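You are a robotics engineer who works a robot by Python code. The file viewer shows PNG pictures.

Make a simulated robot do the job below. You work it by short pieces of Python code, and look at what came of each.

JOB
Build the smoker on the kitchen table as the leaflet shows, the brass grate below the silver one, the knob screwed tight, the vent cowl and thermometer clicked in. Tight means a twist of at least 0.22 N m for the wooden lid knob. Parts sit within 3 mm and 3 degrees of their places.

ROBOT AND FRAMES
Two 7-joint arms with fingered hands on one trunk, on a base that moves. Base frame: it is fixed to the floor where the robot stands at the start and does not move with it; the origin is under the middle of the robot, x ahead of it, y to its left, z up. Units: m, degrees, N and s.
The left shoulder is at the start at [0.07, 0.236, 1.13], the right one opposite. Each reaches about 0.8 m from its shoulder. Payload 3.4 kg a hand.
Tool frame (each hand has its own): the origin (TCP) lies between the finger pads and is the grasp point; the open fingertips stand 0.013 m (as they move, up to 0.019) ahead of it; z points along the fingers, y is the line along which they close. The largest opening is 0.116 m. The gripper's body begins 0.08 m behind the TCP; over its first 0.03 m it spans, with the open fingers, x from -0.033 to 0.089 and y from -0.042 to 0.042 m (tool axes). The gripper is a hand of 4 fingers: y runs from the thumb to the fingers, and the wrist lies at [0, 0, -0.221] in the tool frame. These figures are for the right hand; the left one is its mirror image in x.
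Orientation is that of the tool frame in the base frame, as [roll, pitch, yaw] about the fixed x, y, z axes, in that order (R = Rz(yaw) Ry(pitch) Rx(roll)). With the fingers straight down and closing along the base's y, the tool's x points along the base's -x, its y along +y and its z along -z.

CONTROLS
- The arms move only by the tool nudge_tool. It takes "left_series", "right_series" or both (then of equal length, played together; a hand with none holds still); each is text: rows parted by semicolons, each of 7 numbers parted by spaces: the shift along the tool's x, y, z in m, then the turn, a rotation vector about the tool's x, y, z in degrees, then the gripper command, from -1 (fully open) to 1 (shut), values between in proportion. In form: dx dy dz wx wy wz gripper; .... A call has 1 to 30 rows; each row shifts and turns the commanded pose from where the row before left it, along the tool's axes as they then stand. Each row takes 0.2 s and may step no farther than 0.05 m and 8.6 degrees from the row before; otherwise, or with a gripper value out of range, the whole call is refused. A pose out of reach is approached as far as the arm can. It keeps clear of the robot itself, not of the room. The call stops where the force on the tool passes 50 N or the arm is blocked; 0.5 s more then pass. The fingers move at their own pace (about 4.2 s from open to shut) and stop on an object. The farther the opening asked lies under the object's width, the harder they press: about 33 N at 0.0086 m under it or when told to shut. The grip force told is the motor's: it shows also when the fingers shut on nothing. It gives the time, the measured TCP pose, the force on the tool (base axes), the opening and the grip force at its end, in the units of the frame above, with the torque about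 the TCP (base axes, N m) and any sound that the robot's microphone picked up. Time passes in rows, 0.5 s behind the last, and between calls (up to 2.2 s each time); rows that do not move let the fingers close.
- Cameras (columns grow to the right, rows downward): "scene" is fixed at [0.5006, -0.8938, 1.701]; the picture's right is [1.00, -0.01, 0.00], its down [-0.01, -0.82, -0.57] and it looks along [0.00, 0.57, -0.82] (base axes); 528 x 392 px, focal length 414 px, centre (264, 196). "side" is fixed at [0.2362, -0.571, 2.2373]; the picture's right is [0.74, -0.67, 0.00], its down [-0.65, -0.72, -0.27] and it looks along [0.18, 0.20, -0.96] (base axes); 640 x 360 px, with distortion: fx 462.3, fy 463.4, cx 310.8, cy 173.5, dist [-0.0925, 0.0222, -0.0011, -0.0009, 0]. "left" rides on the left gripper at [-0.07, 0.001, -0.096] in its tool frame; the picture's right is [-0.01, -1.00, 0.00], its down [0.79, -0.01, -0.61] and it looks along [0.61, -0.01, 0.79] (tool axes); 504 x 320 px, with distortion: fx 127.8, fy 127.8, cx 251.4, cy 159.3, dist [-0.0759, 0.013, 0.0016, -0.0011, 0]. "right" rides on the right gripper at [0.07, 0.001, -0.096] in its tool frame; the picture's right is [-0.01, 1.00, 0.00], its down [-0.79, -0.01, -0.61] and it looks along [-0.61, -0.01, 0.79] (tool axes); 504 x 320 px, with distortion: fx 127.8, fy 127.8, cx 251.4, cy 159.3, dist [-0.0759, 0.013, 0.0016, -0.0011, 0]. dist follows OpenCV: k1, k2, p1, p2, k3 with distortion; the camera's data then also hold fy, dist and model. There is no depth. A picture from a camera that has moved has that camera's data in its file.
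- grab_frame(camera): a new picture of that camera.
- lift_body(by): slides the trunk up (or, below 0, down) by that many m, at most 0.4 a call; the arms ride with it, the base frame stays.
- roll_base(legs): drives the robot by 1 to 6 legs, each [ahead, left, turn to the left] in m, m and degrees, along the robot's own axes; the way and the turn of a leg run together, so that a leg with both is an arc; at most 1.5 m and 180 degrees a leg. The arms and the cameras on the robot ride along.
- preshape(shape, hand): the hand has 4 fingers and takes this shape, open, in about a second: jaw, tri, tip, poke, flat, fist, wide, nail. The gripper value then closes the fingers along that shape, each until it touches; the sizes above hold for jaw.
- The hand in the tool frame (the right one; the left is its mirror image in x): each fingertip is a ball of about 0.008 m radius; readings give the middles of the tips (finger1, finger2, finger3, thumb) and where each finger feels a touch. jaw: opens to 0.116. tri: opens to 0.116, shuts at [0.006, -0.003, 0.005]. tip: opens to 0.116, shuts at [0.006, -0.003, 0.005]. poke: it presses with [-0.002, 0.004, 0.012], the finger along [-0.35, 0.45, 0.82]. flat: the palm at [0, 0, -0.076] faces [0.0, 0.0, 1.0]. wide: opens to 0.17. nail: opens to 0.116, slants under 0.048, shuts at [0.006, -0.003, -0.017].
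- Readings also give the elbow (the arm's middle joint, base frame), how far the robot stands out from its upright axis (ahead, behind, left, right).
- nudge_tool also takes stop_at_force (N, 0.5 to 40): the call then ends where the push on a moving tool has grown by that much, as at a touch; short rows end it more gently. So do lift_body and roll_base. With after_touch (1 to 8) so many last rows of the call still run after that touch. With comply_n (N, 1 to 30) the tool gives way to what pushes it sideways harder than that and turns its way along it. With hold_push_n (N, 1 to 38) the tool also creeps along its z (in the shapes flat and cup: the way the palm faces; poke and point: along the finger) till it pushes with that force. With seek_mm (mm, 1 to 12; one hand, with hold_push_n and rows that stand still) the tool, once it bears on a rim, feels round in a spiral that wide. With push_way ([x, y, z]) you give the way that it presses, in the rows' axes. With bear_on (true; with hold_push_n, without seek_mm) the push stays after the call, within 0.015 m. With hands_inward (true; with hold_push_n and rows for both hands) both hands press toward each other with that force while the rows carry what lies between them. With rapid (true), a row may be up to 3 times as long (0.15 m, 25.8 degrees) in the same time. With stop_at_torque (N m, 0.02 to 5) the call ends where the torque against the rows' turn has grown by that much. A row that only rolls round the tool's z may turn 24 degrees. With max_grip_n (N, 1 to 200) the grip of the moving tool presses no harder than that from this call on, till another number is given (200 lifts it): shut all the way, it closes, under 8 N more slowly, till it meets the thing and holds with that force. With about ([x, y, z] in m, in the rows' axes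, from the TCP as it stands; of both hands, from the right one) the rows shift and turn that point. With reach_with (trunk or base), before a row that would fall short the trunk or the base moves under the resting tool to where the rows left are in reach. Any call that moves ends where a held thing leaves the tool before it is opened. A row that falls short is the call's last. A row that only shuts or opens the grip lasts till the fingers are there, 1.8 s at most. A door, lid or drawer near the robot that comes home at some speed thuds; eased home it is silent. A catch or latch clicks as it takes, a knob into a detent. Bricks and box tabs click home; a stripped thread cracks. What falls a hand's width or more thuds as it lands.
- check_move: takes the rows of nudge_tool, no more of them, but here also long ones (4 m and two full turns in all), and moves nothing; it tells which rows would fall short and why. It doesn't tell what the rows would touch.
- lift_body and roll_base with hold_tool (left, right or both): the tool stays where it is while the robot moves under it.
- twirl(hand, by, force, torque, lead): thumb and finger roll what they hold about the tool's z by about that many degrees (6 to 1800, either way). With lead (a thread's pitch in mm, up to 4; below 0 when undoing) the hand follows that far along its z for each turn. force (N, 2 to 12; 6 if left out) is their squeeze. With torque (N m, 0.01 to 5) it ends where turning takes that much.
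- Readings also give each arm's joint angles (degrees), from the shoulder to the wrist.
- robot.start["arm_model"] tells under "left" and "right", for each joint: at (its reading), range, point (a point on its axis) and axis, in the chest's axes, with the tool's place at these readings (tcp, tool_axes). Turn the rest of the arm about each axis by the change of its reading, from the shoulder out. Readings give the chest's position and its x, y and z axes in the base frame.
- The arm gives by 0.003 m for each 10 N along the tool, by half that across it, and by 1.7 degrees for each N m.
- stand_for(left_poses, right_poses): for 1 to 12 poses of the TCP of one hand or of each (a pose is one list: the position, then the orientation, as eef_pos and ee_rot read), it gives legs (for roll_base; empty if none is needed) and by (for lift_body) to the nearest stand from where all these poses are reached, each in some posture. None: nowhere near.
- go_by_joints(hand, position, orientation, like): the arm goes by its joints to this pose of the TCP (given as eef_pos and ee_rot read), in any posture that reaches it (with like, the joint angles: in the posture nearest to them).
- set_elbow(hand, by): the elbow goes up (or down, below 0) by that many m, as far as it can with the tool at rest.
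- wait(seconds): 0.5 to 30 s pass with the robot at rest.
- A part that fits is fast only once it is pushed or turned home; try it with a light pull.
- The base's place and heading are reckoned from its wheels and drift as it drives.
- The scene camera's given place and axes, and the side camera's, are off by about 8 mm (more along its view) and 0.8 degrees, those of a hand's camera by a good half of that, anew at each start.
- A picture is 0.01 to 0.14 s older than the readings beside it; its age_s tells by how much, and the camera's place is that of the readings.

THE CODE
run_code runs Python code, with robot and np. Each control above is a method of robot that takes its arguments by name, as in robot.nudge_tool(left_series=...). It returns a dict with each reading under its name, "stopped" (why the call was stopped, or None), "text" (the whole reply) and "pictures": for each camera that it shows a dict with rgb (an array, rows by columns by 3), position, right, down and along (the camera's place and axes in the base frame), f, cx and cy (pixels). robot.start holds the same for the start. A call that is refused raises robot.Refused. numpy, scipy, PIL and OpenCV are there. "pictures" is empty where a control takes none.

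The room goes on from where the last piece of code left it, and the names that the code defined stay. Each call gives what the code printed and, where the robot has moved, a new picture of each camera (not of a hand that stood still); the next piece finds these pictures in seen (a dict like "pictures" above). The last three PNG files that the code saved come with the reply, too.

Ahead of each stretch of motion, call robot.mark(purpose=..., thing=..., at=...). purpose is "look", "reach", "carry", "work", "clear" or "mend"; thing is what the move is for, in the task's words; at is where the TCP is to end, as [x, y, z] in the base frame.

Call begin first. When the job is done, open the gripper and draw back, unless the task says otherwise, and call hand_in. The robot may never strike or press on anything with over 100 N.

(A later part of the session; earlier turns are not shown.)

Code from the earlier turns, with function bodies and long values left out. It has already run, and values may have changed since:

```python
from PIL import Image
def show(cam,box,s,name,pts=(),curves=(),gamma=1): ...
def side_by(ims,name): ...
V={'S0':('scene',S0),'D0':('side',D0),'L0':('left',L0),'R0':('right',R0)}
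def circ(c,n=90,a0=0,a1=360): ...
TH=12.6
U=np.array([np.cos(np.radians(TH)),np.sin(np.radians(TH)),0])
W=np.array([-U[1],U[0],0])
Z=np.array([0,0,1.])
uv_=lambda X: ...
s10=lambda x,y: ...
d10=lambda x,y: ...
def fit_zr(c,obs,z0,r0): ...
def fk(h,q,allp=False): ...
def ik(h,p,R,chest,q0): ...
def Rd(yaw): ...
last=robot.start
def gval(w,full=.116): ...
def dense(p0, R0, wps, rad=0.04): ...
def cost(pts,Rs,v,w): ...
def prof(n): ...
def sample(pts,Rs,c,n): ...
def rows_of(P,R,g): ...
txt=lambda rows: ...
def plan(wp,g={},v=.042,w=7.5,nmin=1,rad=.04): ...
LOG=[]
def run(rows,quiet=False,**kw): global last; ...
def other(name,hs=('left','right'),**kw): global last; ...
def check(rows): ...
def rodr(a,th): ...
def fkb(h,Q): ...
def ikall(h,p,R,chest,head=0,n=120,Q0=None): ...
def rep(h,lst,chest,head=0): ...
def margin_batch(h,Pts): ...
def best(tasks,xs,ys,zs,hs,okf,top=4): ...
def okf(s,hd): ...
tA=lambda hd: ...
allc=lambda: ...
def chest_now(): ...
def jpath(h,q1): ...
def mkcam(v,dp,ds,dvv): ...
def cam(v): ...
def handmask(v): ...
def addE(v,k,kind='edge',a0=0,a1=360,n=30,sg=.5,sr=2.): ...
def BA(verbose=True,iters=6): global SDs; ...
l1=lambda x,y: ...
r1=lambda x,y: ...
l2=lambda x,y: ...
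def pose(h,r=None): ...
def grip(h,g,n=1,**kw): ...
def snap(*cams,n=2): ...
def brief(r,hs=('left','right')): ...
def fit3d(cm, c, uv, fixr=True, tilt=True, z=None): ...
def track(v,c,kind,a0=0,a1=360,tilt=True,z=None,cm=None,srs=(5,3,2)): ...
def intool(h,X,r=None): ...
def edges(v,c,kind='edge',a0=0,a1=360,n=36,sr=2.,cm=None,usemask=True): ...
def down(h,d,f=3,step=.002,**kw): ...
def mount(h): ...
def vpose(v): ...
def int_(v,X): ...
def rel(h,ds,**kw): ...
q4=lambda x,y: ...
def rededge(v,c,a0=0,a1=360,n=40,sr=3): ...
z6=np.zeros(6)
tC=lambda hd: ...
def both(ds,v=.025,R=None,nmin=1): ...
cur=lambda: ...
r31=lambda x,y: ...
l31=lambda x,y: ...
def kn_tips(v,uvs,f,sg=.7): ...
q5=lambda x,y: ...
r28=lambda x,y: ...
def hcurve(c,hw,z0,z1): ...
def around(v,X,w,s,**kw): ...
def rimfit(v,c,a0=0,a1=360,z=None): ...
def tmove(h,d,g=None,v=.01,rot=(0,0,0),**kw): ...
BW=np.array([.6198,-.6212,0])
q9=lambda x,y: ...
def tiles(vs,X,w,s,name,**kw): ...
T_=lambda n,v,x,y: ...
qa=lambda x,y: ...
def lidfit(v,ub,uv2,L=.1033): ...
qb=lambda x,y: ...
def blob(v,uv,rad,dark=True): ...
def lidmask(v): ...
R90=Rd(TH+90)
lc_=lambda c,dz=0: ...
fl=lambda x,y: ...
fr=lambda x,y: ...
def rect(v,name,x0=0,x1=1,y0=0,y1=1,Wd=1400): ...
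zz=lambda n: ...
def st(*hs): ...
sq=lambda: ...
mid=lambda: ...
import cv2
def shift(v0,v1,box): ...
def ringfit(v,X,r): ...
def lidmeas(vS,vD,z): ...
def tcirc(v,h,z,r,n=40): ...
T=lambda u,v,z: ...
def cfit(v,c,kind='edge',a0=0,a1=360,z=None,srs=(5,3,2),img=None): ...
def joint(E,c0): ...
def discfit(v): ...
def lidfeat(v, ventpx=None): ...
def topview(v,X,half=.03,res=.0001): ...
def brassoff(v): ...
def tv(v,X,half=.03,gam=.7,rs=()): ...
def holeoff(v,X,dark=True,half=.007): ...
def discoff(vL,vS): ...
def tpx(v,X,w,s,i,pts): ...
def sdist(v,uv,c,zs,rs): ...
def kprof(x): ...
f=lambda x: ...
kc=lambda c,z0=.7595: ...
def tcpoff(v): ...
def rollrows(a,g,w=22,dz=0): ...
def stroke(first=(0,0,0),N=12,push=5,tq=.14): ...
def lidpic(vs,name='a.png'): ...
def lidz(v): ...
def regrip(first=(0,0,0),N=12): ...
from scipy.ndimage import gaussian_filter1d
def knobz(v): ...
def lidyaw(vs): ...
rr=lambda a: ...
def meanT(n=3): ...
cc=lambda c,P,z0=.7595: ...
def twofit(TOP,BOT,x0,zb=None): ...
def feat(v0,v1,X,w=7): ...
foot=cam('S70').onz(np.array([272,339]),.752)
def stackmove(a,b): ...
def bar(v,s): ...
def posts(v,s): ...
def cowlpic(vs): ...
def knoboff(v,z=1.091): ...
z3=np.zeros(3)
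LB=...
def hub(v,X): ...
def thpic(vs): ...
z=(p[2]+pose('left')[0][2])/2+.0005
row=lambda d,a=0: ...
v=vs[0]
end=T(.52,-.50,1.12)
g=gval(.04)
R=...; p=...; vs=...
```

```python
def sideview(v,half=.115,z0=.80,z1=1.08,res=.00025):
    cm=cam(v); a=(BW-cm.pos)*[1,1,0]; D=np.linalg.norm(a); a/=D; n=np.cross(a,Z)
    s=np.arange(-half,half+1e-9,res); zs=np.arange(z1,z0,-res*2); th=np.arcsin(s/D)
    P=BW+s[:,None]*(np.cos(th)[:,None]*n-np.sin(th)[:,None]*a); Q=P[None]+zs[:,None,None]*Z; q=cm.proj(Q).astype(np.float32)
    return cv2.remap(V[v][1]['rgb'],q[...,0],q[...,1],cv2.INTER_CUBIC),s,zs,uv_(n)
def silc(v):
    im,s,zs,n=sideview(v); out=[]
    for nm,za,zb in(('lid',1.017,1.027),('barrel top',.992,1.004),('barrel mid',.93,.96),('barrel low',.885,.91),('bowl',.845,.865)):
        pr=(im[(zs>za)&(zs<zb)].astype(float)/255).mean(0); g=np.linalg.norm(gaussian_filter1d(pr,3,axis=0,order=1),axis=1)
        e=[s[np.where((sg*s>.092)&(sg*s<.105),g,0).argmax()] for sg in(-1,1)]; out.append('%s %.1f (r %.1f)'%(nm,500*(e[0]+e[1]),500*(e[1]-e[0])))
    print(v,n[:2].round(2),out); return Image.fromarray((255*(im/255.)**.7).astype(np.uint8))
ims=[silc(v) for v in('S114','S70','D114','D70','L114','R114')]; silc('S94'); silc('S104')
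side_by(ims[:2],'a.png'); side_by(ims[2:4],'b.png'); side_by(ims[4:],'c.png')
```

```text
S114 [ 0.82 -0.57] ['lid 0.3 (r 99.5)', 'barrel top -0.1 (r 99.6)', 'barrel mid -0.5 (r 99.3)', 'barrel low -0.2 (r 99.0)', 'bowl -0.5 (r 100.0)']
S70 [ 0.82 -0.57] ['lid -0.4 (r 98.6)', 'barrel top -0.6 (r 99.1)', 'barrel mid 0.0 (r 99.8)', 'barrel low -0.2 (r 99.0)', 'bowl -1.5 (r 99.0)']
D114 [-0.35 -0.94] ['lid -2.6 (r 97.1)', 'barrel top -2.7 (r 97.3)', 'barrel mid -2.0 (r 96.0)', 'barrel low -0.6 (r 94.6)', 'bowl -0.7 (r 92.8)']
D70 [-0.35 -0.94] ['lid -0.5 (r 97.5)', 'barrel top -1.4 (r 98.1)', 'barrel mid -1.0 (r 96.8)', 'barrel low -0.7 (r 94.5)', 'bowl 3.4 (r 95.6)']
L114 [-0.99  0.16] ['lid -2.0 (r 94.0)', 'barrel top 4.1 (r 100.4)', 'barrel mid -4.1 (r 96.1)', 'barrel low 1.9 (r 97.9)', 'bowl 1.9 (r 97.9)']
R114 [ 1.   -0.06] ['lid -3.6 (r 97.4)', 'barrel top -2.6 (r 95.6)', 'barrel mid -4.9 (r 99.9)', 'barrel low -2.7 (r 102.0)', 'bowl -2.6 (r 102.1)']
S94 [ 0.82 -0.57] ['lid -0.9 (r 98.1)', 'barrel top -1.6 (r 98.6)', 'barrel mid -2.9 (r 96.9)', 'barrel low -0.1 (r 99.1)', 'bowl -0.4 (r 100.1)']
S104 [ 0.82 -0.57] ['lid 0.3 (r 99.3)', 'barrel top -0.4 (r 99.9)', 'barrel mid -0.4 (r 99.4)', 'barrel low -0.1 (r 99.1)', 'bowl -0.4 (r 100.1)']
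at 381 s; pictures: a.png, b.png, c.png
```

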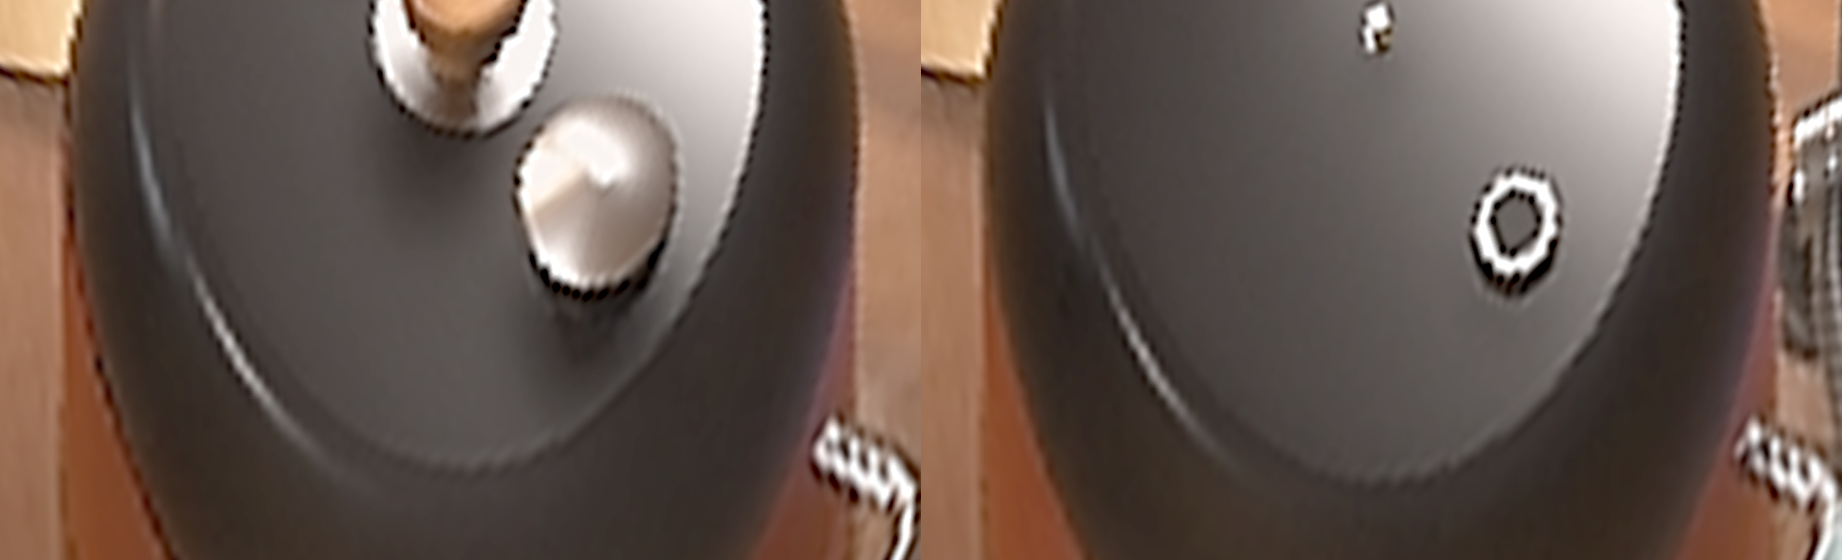

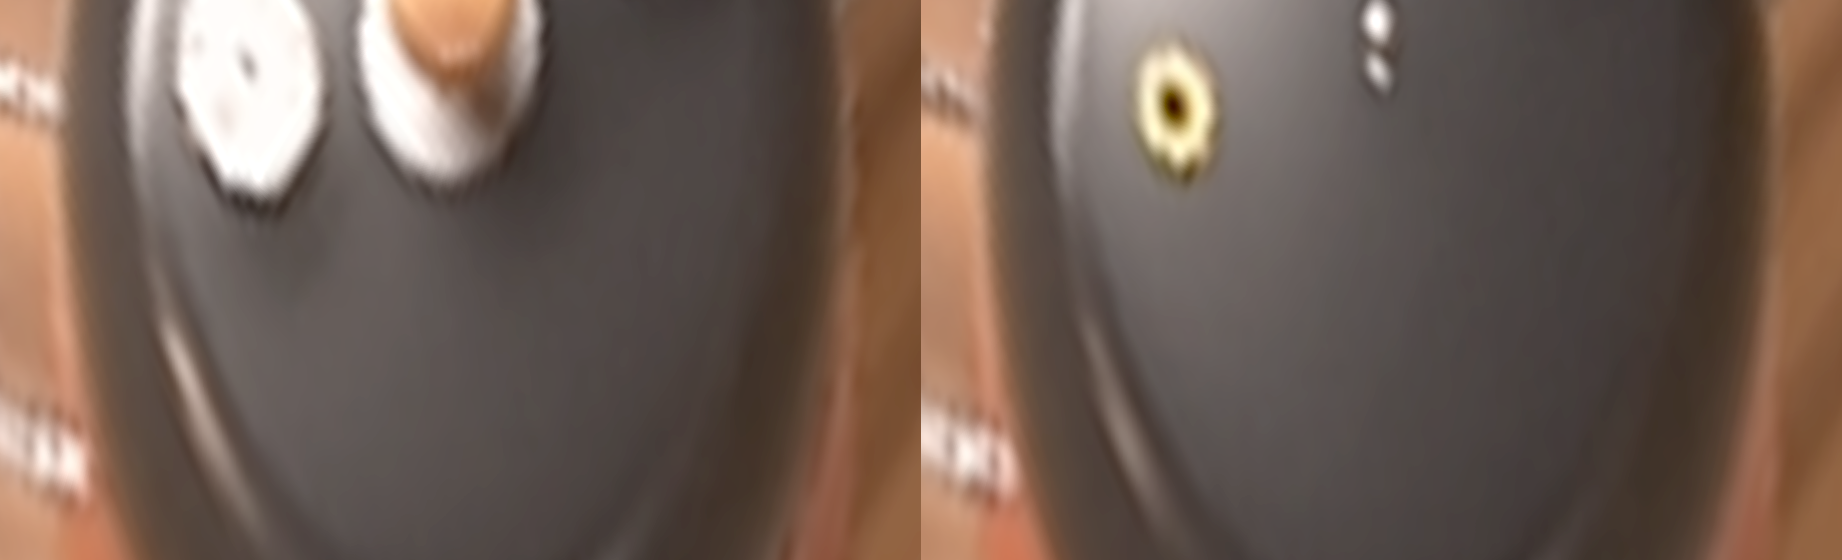

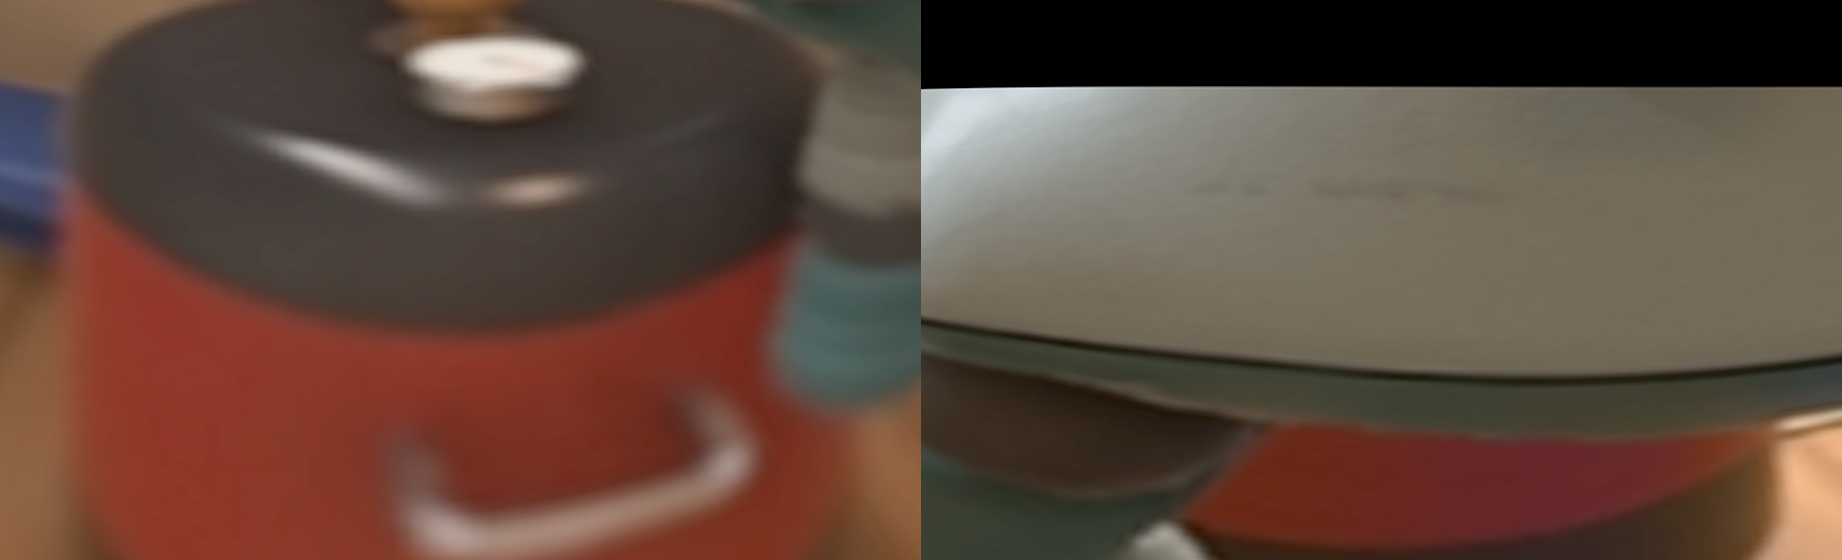

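```python
an=np.radians(24); nd_=U*np.cos(an)+W*np.sin(an); RN=Rd(TH+24); LC=BW+U*.0018+W*.0015+(-U*.001-W*.001)
robot.mark(purpose='work',thing='lid',at=list(map(float,LC+nd_*.119+Z*1.026)))
rows=plan({'left':[(LC+nd_*.15+Z*1.04,RN,.02),(LC+nd_*.127+Z*1.026,RN)]},{'left':gval(.03)},v=.035); check(rows); run(rows,quiet=True); st('left')
def lidshift(vs):
    o=[]
    for X in(BW+W*.053+U*.002+Z*1.0765,BW+W*.001+U*.002+Z*1.075,BW-W*.051+U*.001+Z*1.077):
        try: o.append(feat('S114',vs[1],X,14)[0])
        except Exception as ex: o.append([np.nan]*2)
    print('lid moved (therm, knob, cowl) mm',np.array(o).tolist()); return np.nanmedian(o,0)
vs=snap('left','scene','side',n=4); lidshift(vs)
def gap(v):
    im=V[v][1]['rgb'].astype(float); return im[150:170,251:258].mean((1,2)).round()
print((pose('left')[0]-LC)@nd_,(vpose(vs[0])[0]-LC)@nd_,int_(vs[0],LC+Z*1.02))
side_by([show(cam(v),(195,120,315,260),6,None,gamma=.6,curves=[circ(np.r_[LC[:2],1.011,.0985],200)] if v!='L69' else[]) for v in(vs[0],'L69')],'a.png')
```

```text
12 rows: every row is in reach
left fingertips at the last pose, as now bent (base frame): [[0.706, -0.488, 1.021], [0.676, -0.511, 1.021], [0.734, -0.588, 1.021], [0.764, -0.565, 1.021]]
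t 384.0 None []
  left uv [ 0.585  -0.6904  1.0261] [180.0, 0.0, -142.9] F(uvz) [-0.3 -0.   0.1] T [-0.03, -0.03, 0.02] w 0.031 0.1 [90.8, 12.9, -96.5, 78.6, -88.0, 83.9, 12.7] []
['L115', 'S115', 'D115']
lid moved (therm, knob, cowl) mm [[-0.1, -0.31], [-7.01, -3.56], [-0.46, -0.35]]
0.12545522297227593 0.12430590275147464 [0.1243 0.001  0.0064]
at 384 s; pictures: scene, left, side, a.png
```

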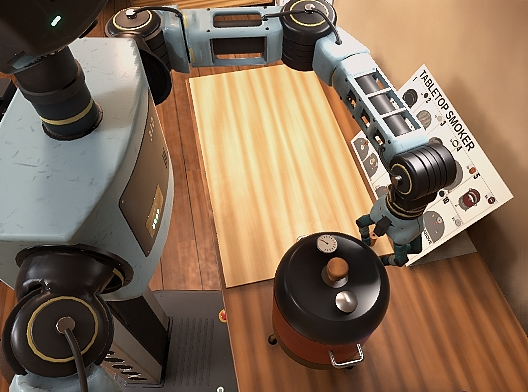

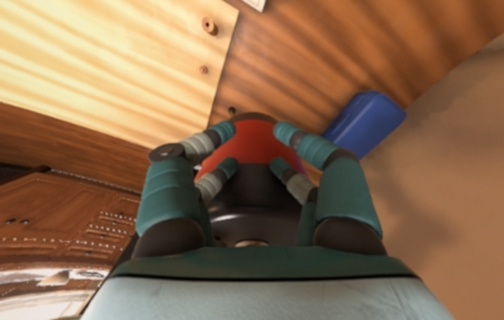

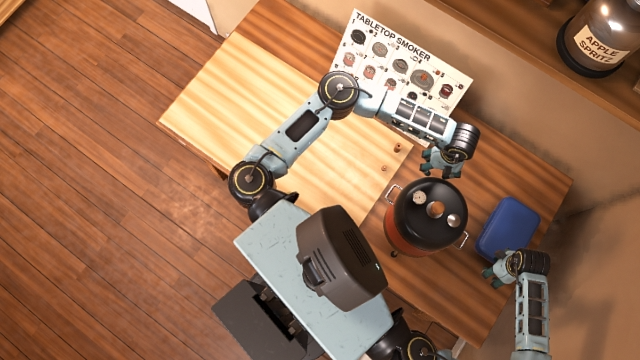

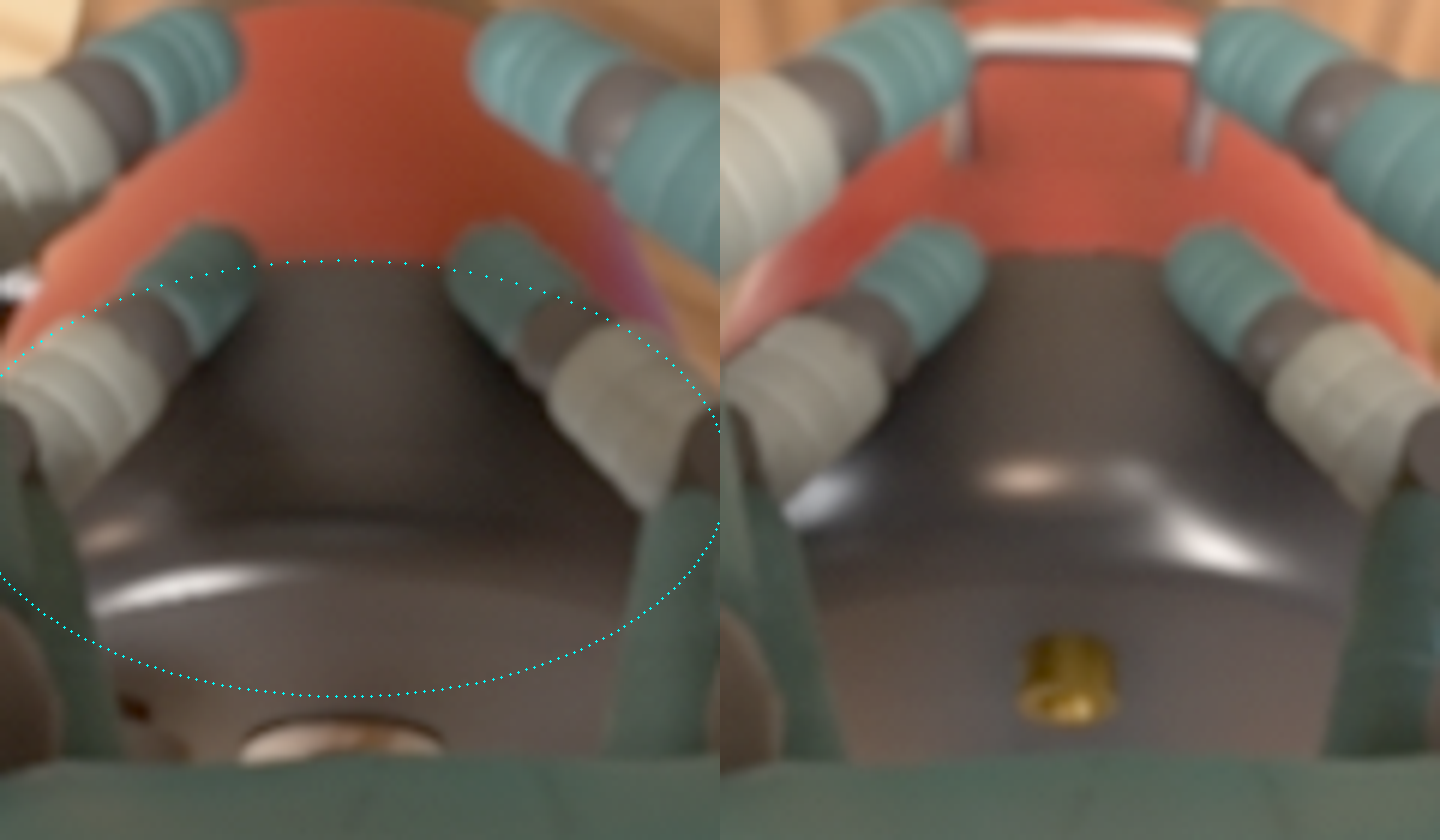

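```python
def lidshift(vs,ref='S115'):
    o=[feat(ref,vs[0],X,13)[0] for X in(BW+W*.053+U*.002+Z*1.0765,BW+W*.001+U*.002+Z*1.09,BW-W*.051+U*.001+Z*1.077)]
    print('lid moved (therm, knob, cowl) mm',np.array(o).tolist()); return -np.median(o,0)@[np.cos(an),np.sin(an)]
tmove('left',[.0052,0,0],v=.0016,quiet=True,stop_at_force=5); st('left')
m=lidshift(snap('scene',n=4)); print(m)
for i in range(2):
    if m>1.5 or last['stopped']: break
    tmove('left',[min(.002,(2.0-m)/1000),0,0],v=.001,quiet=True,stop_at_force=5); st('left'); m=lidshift(snap('scene',n=4)); print(m)
```

```text
t 385.5 None []
  left uv [ 0.5817 -0.6904  1.0264] [-179.8, -0.1, -142.8] F(uvz) [0.8 0.9 0.7] T [0.02, 0.01, 0.03] w 0.031 0.0 [90.8, 13.0, -96.4, 79.5, -88.1, 83.8, 13.6] ['left_touch: [-, [0.0258, 0.0218, 0.0059], [0.0254, -0.0215, 0.0059], -]']
['S116']
lid moved (therm, knob, cowl) mm [[-0.01, 0.01], [-0.03, -0.06], [-0.01, -0.0]]
0.009135454576426009
t 386.7 None []
  left uv [ 0.5786 -0.6907  1.0255] [-179.8, -0.2, -142.8] F(uvz) [ 2.8  0.4 -0.3] T [0.01, -0.02, 0.04] w 0.0309 0.1 [90.9, 13.1, -96.4, 80.0, -88.1, 83.8, 14.0] ['left_touch: [-, [0.0263, 0.0216, 0.0062], [0.025, -0.0205, 0.0063], -]']
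['S117']
lid moved (therm, knob, cowl) mm [[-1.98, -0.45], [-1.73, -0.51], [-1.58, -0.59]]
1.7878693296903576
at 387 s; pictures: scene, left, side
```

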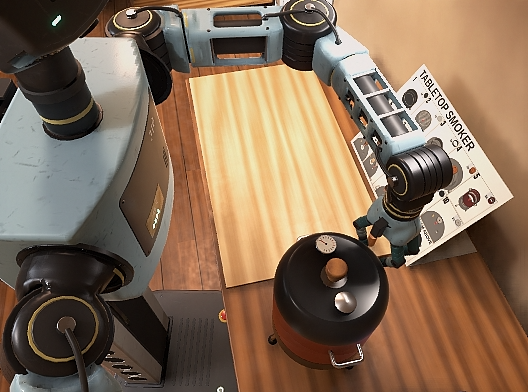

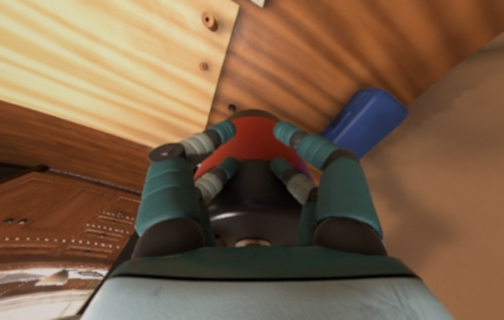

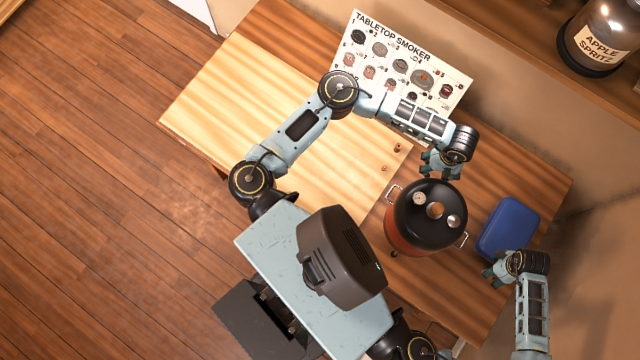

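```python
p,R=pose('left'); end=T(.56,-.50,1.12)
robot.mark(purpose='clear',thing='lid',at=list(map(float,end)))
rows=plan({'left':[(p+nd_*.035+Z*.012,R,.02),(end,R)]},v=.04)
for r_ in rows['left'][2:]: r_[6]=-1
rows['right']=[np.r_[z6,gval(.1,.17)] for _ in rows['left']]
run(rows,quiet=True); st()
vs=snap('left','scene','side',n=5); print(lidshift(vs[1:],'S114')); silc(vs[1]); silc(vs[2])
for v in('D62',vs[2]): print(v,bar(v,1),bar(v,-1),posts(v,1),posts(v,-1))
print('foot',feat('S70',vs[1],foot,6),feat('D0',vs[2],foot,6))
print([ (r['clock'],l) for r in LOG for l in r['text'].split('\n') if l.startswith('heard')])
side_by([tv(vs[1],BW+W*s*.052+Z*z,rs=[.017]) for s,z in((1,1.0765),(0,1.093),(-1,1.077))],'a.png')
side_by([show(cam(v),(150,0,640,360),2,None) for v in('D0',vs[2])],'b.png')
tiles(vs[1:3],BW+Z*.98,80,6,'c',gamma=.8)
```

```text
t 389.0 None []
  left uv [ 0.5604 -0.4996  1.1209] [-179.7, -0.2, -142.8] F(uvz) [ 0.1 -0.   0.6] T [0.0, 0.0, -0.01] w 0.1151 0.1 [101.5, 52.8, -91.5, 113.4, -80.6, 93.9, 8.1] []
  right uv [ 0.4688 -0.9882  0.9236] [-179.8, 0.1, -90.3] F(uvz) [ 0.3 -0.1  0.3] T [0.0, 0.01, 0.01] w 0.0993 0.0 [59.6, 64.3, -76.7, 101.7, -105.8, 78.4, 37.7] []
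['L118', 'S118', 'D118']
lid moved (therm, knob, cowl) mm [[-2.09, -0.6], [-1.84, -0.57], [-1.87, -0.81]]
1.9523719916371438
S118 [ 0.82 -0.57] ['lid 0.0 (r 99.0)', 'barrel top -0.1 (r 99.1)', 'barrel mid -0.5 (r 99.3)', 'barrel low -0.2 (r 99.0)', 'bowl -0.5 (r 100.0)']
D118 [-0.35 -0.94] ['lid -1.1 (r 97.9)', 'barrel top -1.6 (r 98.1)', 'barrel mid -1.4 (r 96.4)', 'barrel low -0.7 (r 94.0)', 'bowl -2.0 (r 100.8)']
D62 0.125 0.1204 0.0004 -0.0033
D118 0.1258 0.1199 0.0006 -0.0033
foot (array([-0.16,  0.29]), 0.893) (array([-0. , -0.1]), 0.976)
[(349.0, 'heard: snap'), (375.6, 'heard: snap')]
at 389 s; pictures: scene, right, left, side, a.png, b.png, c.png
```

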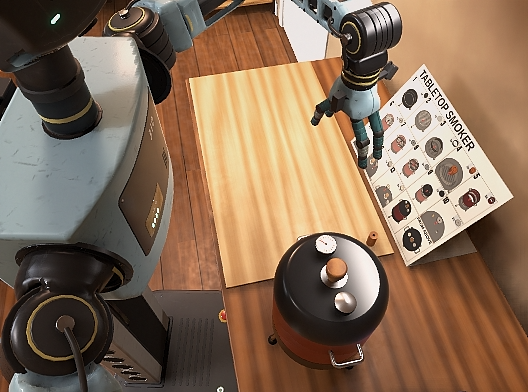

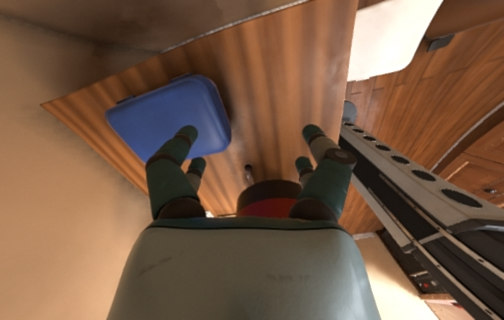

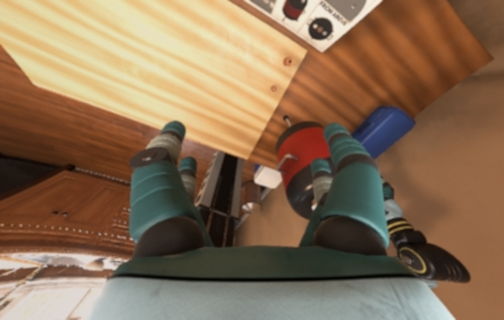

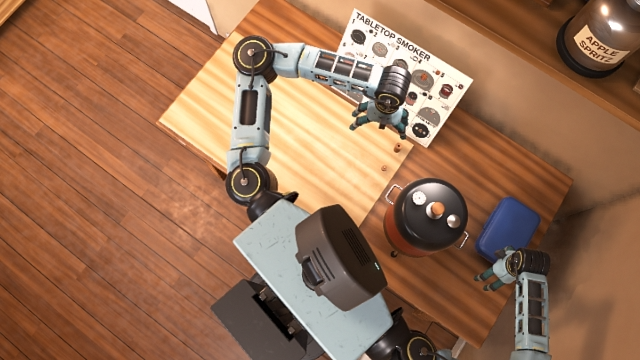

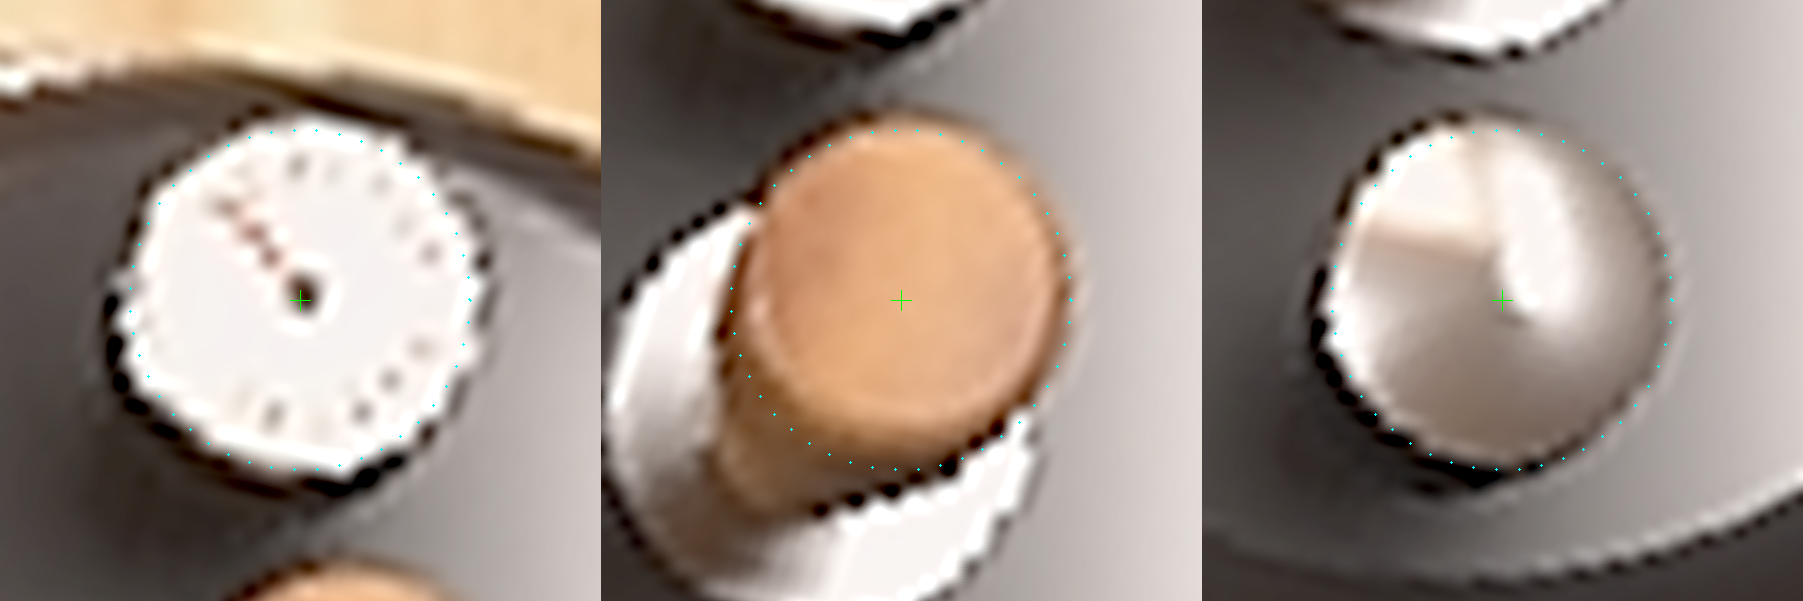

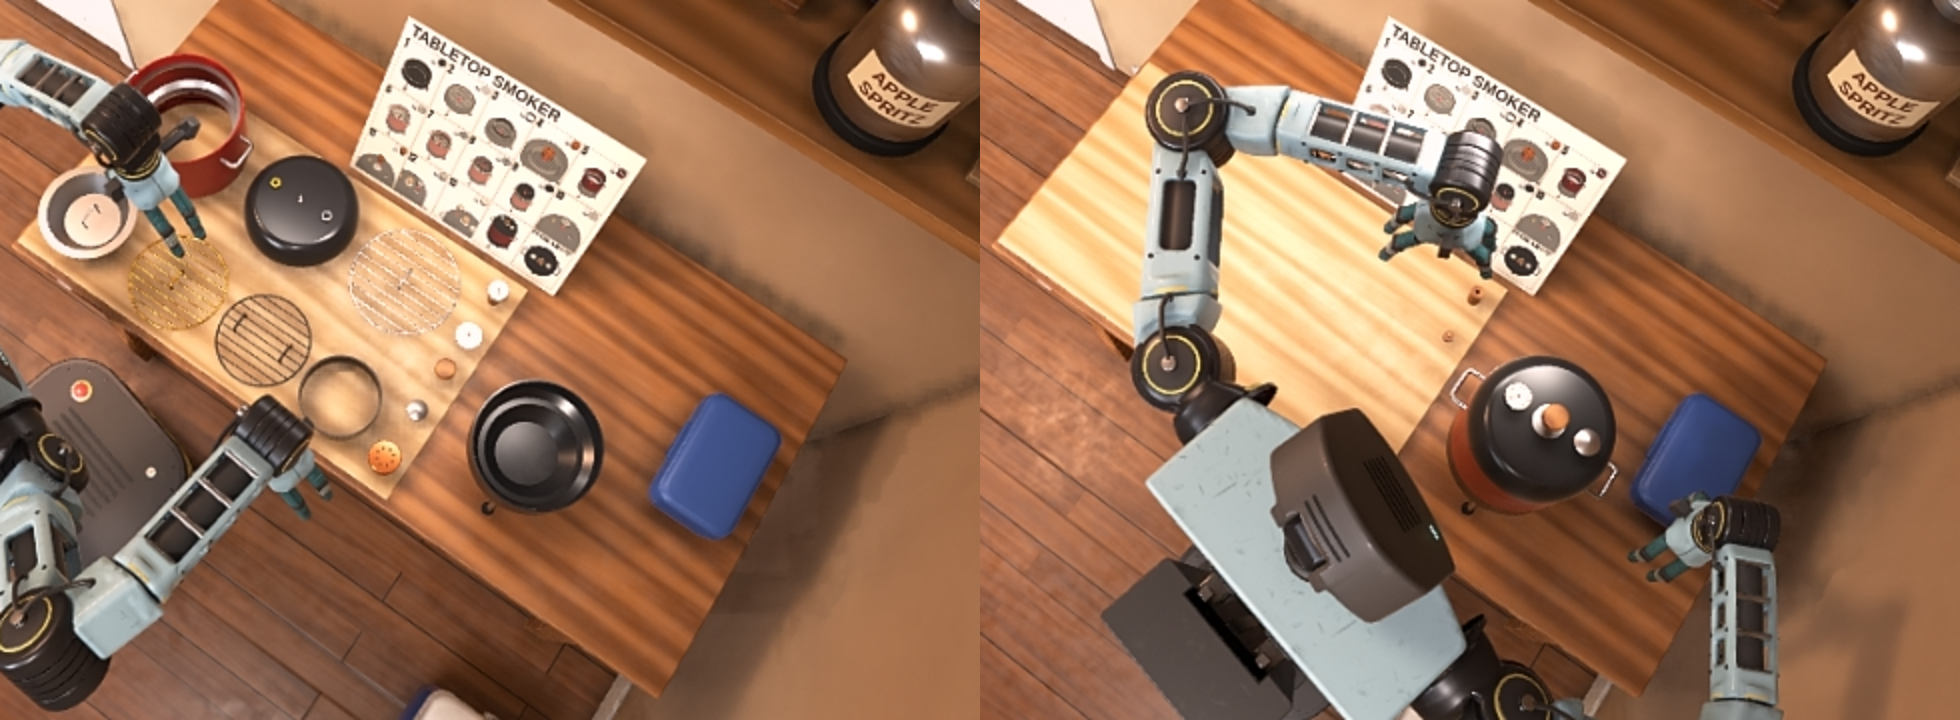

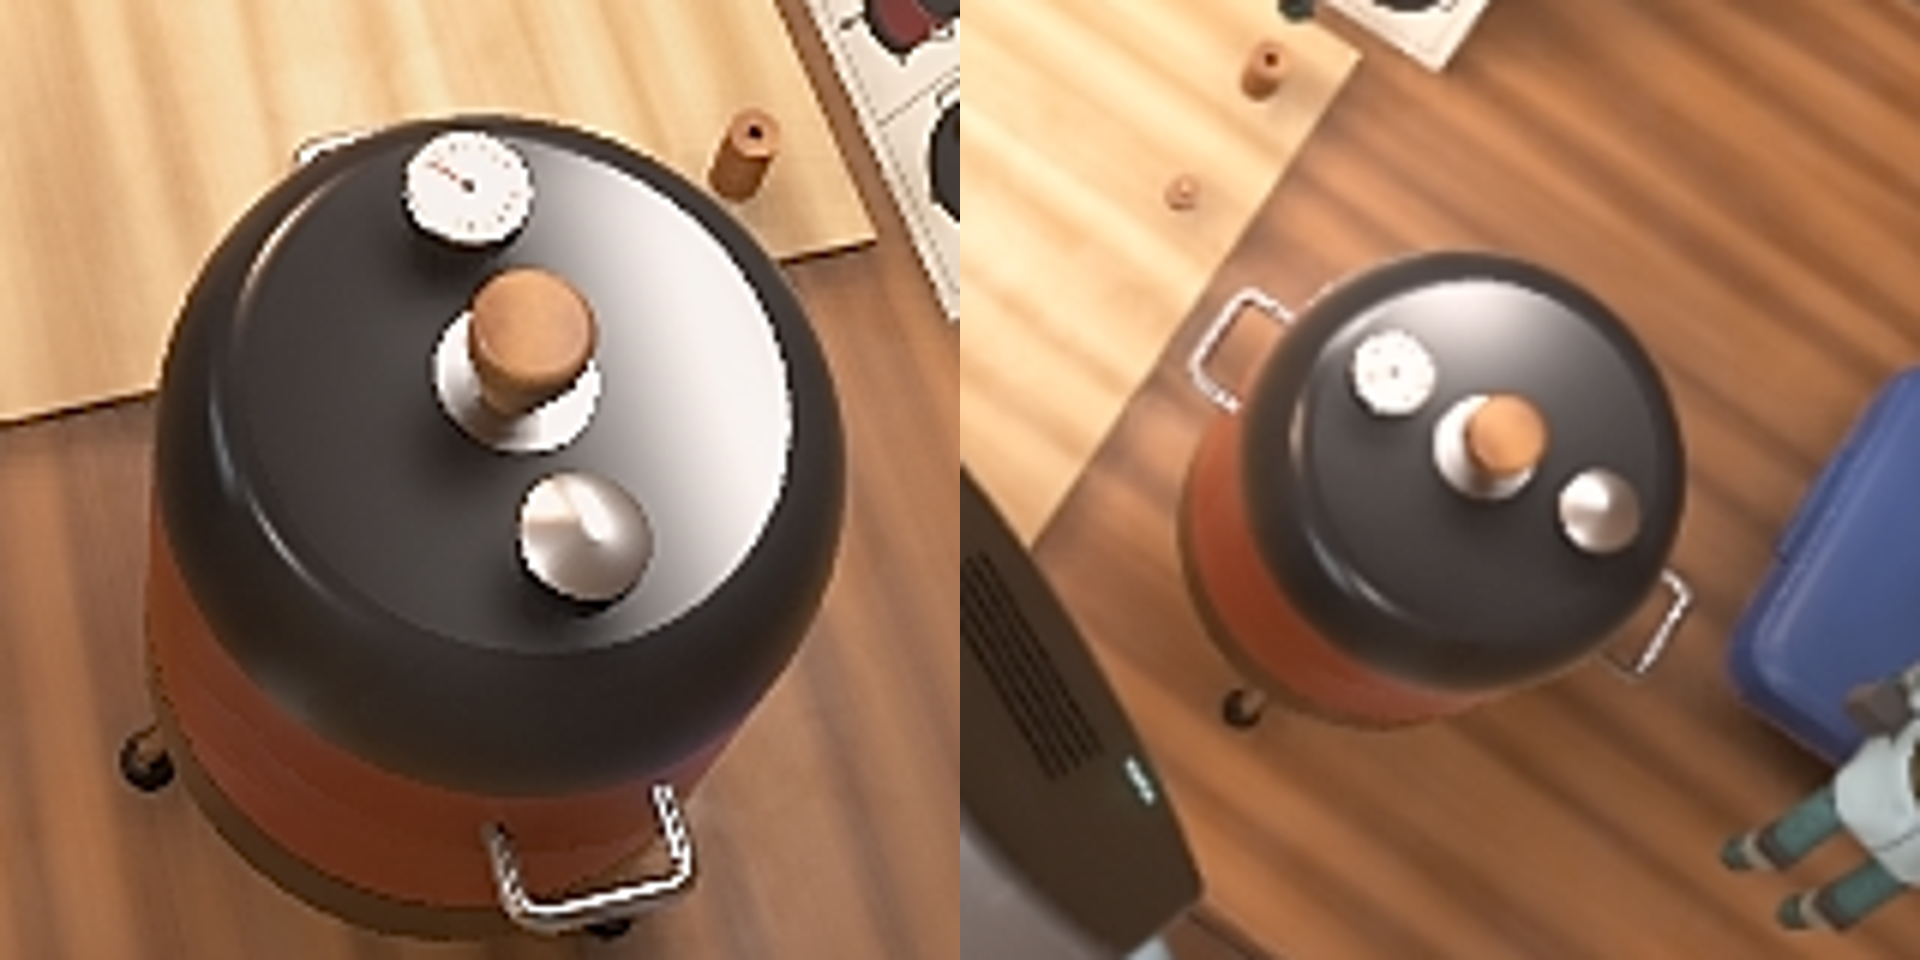

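Request:
hand_in()

```text
Handed in.
```

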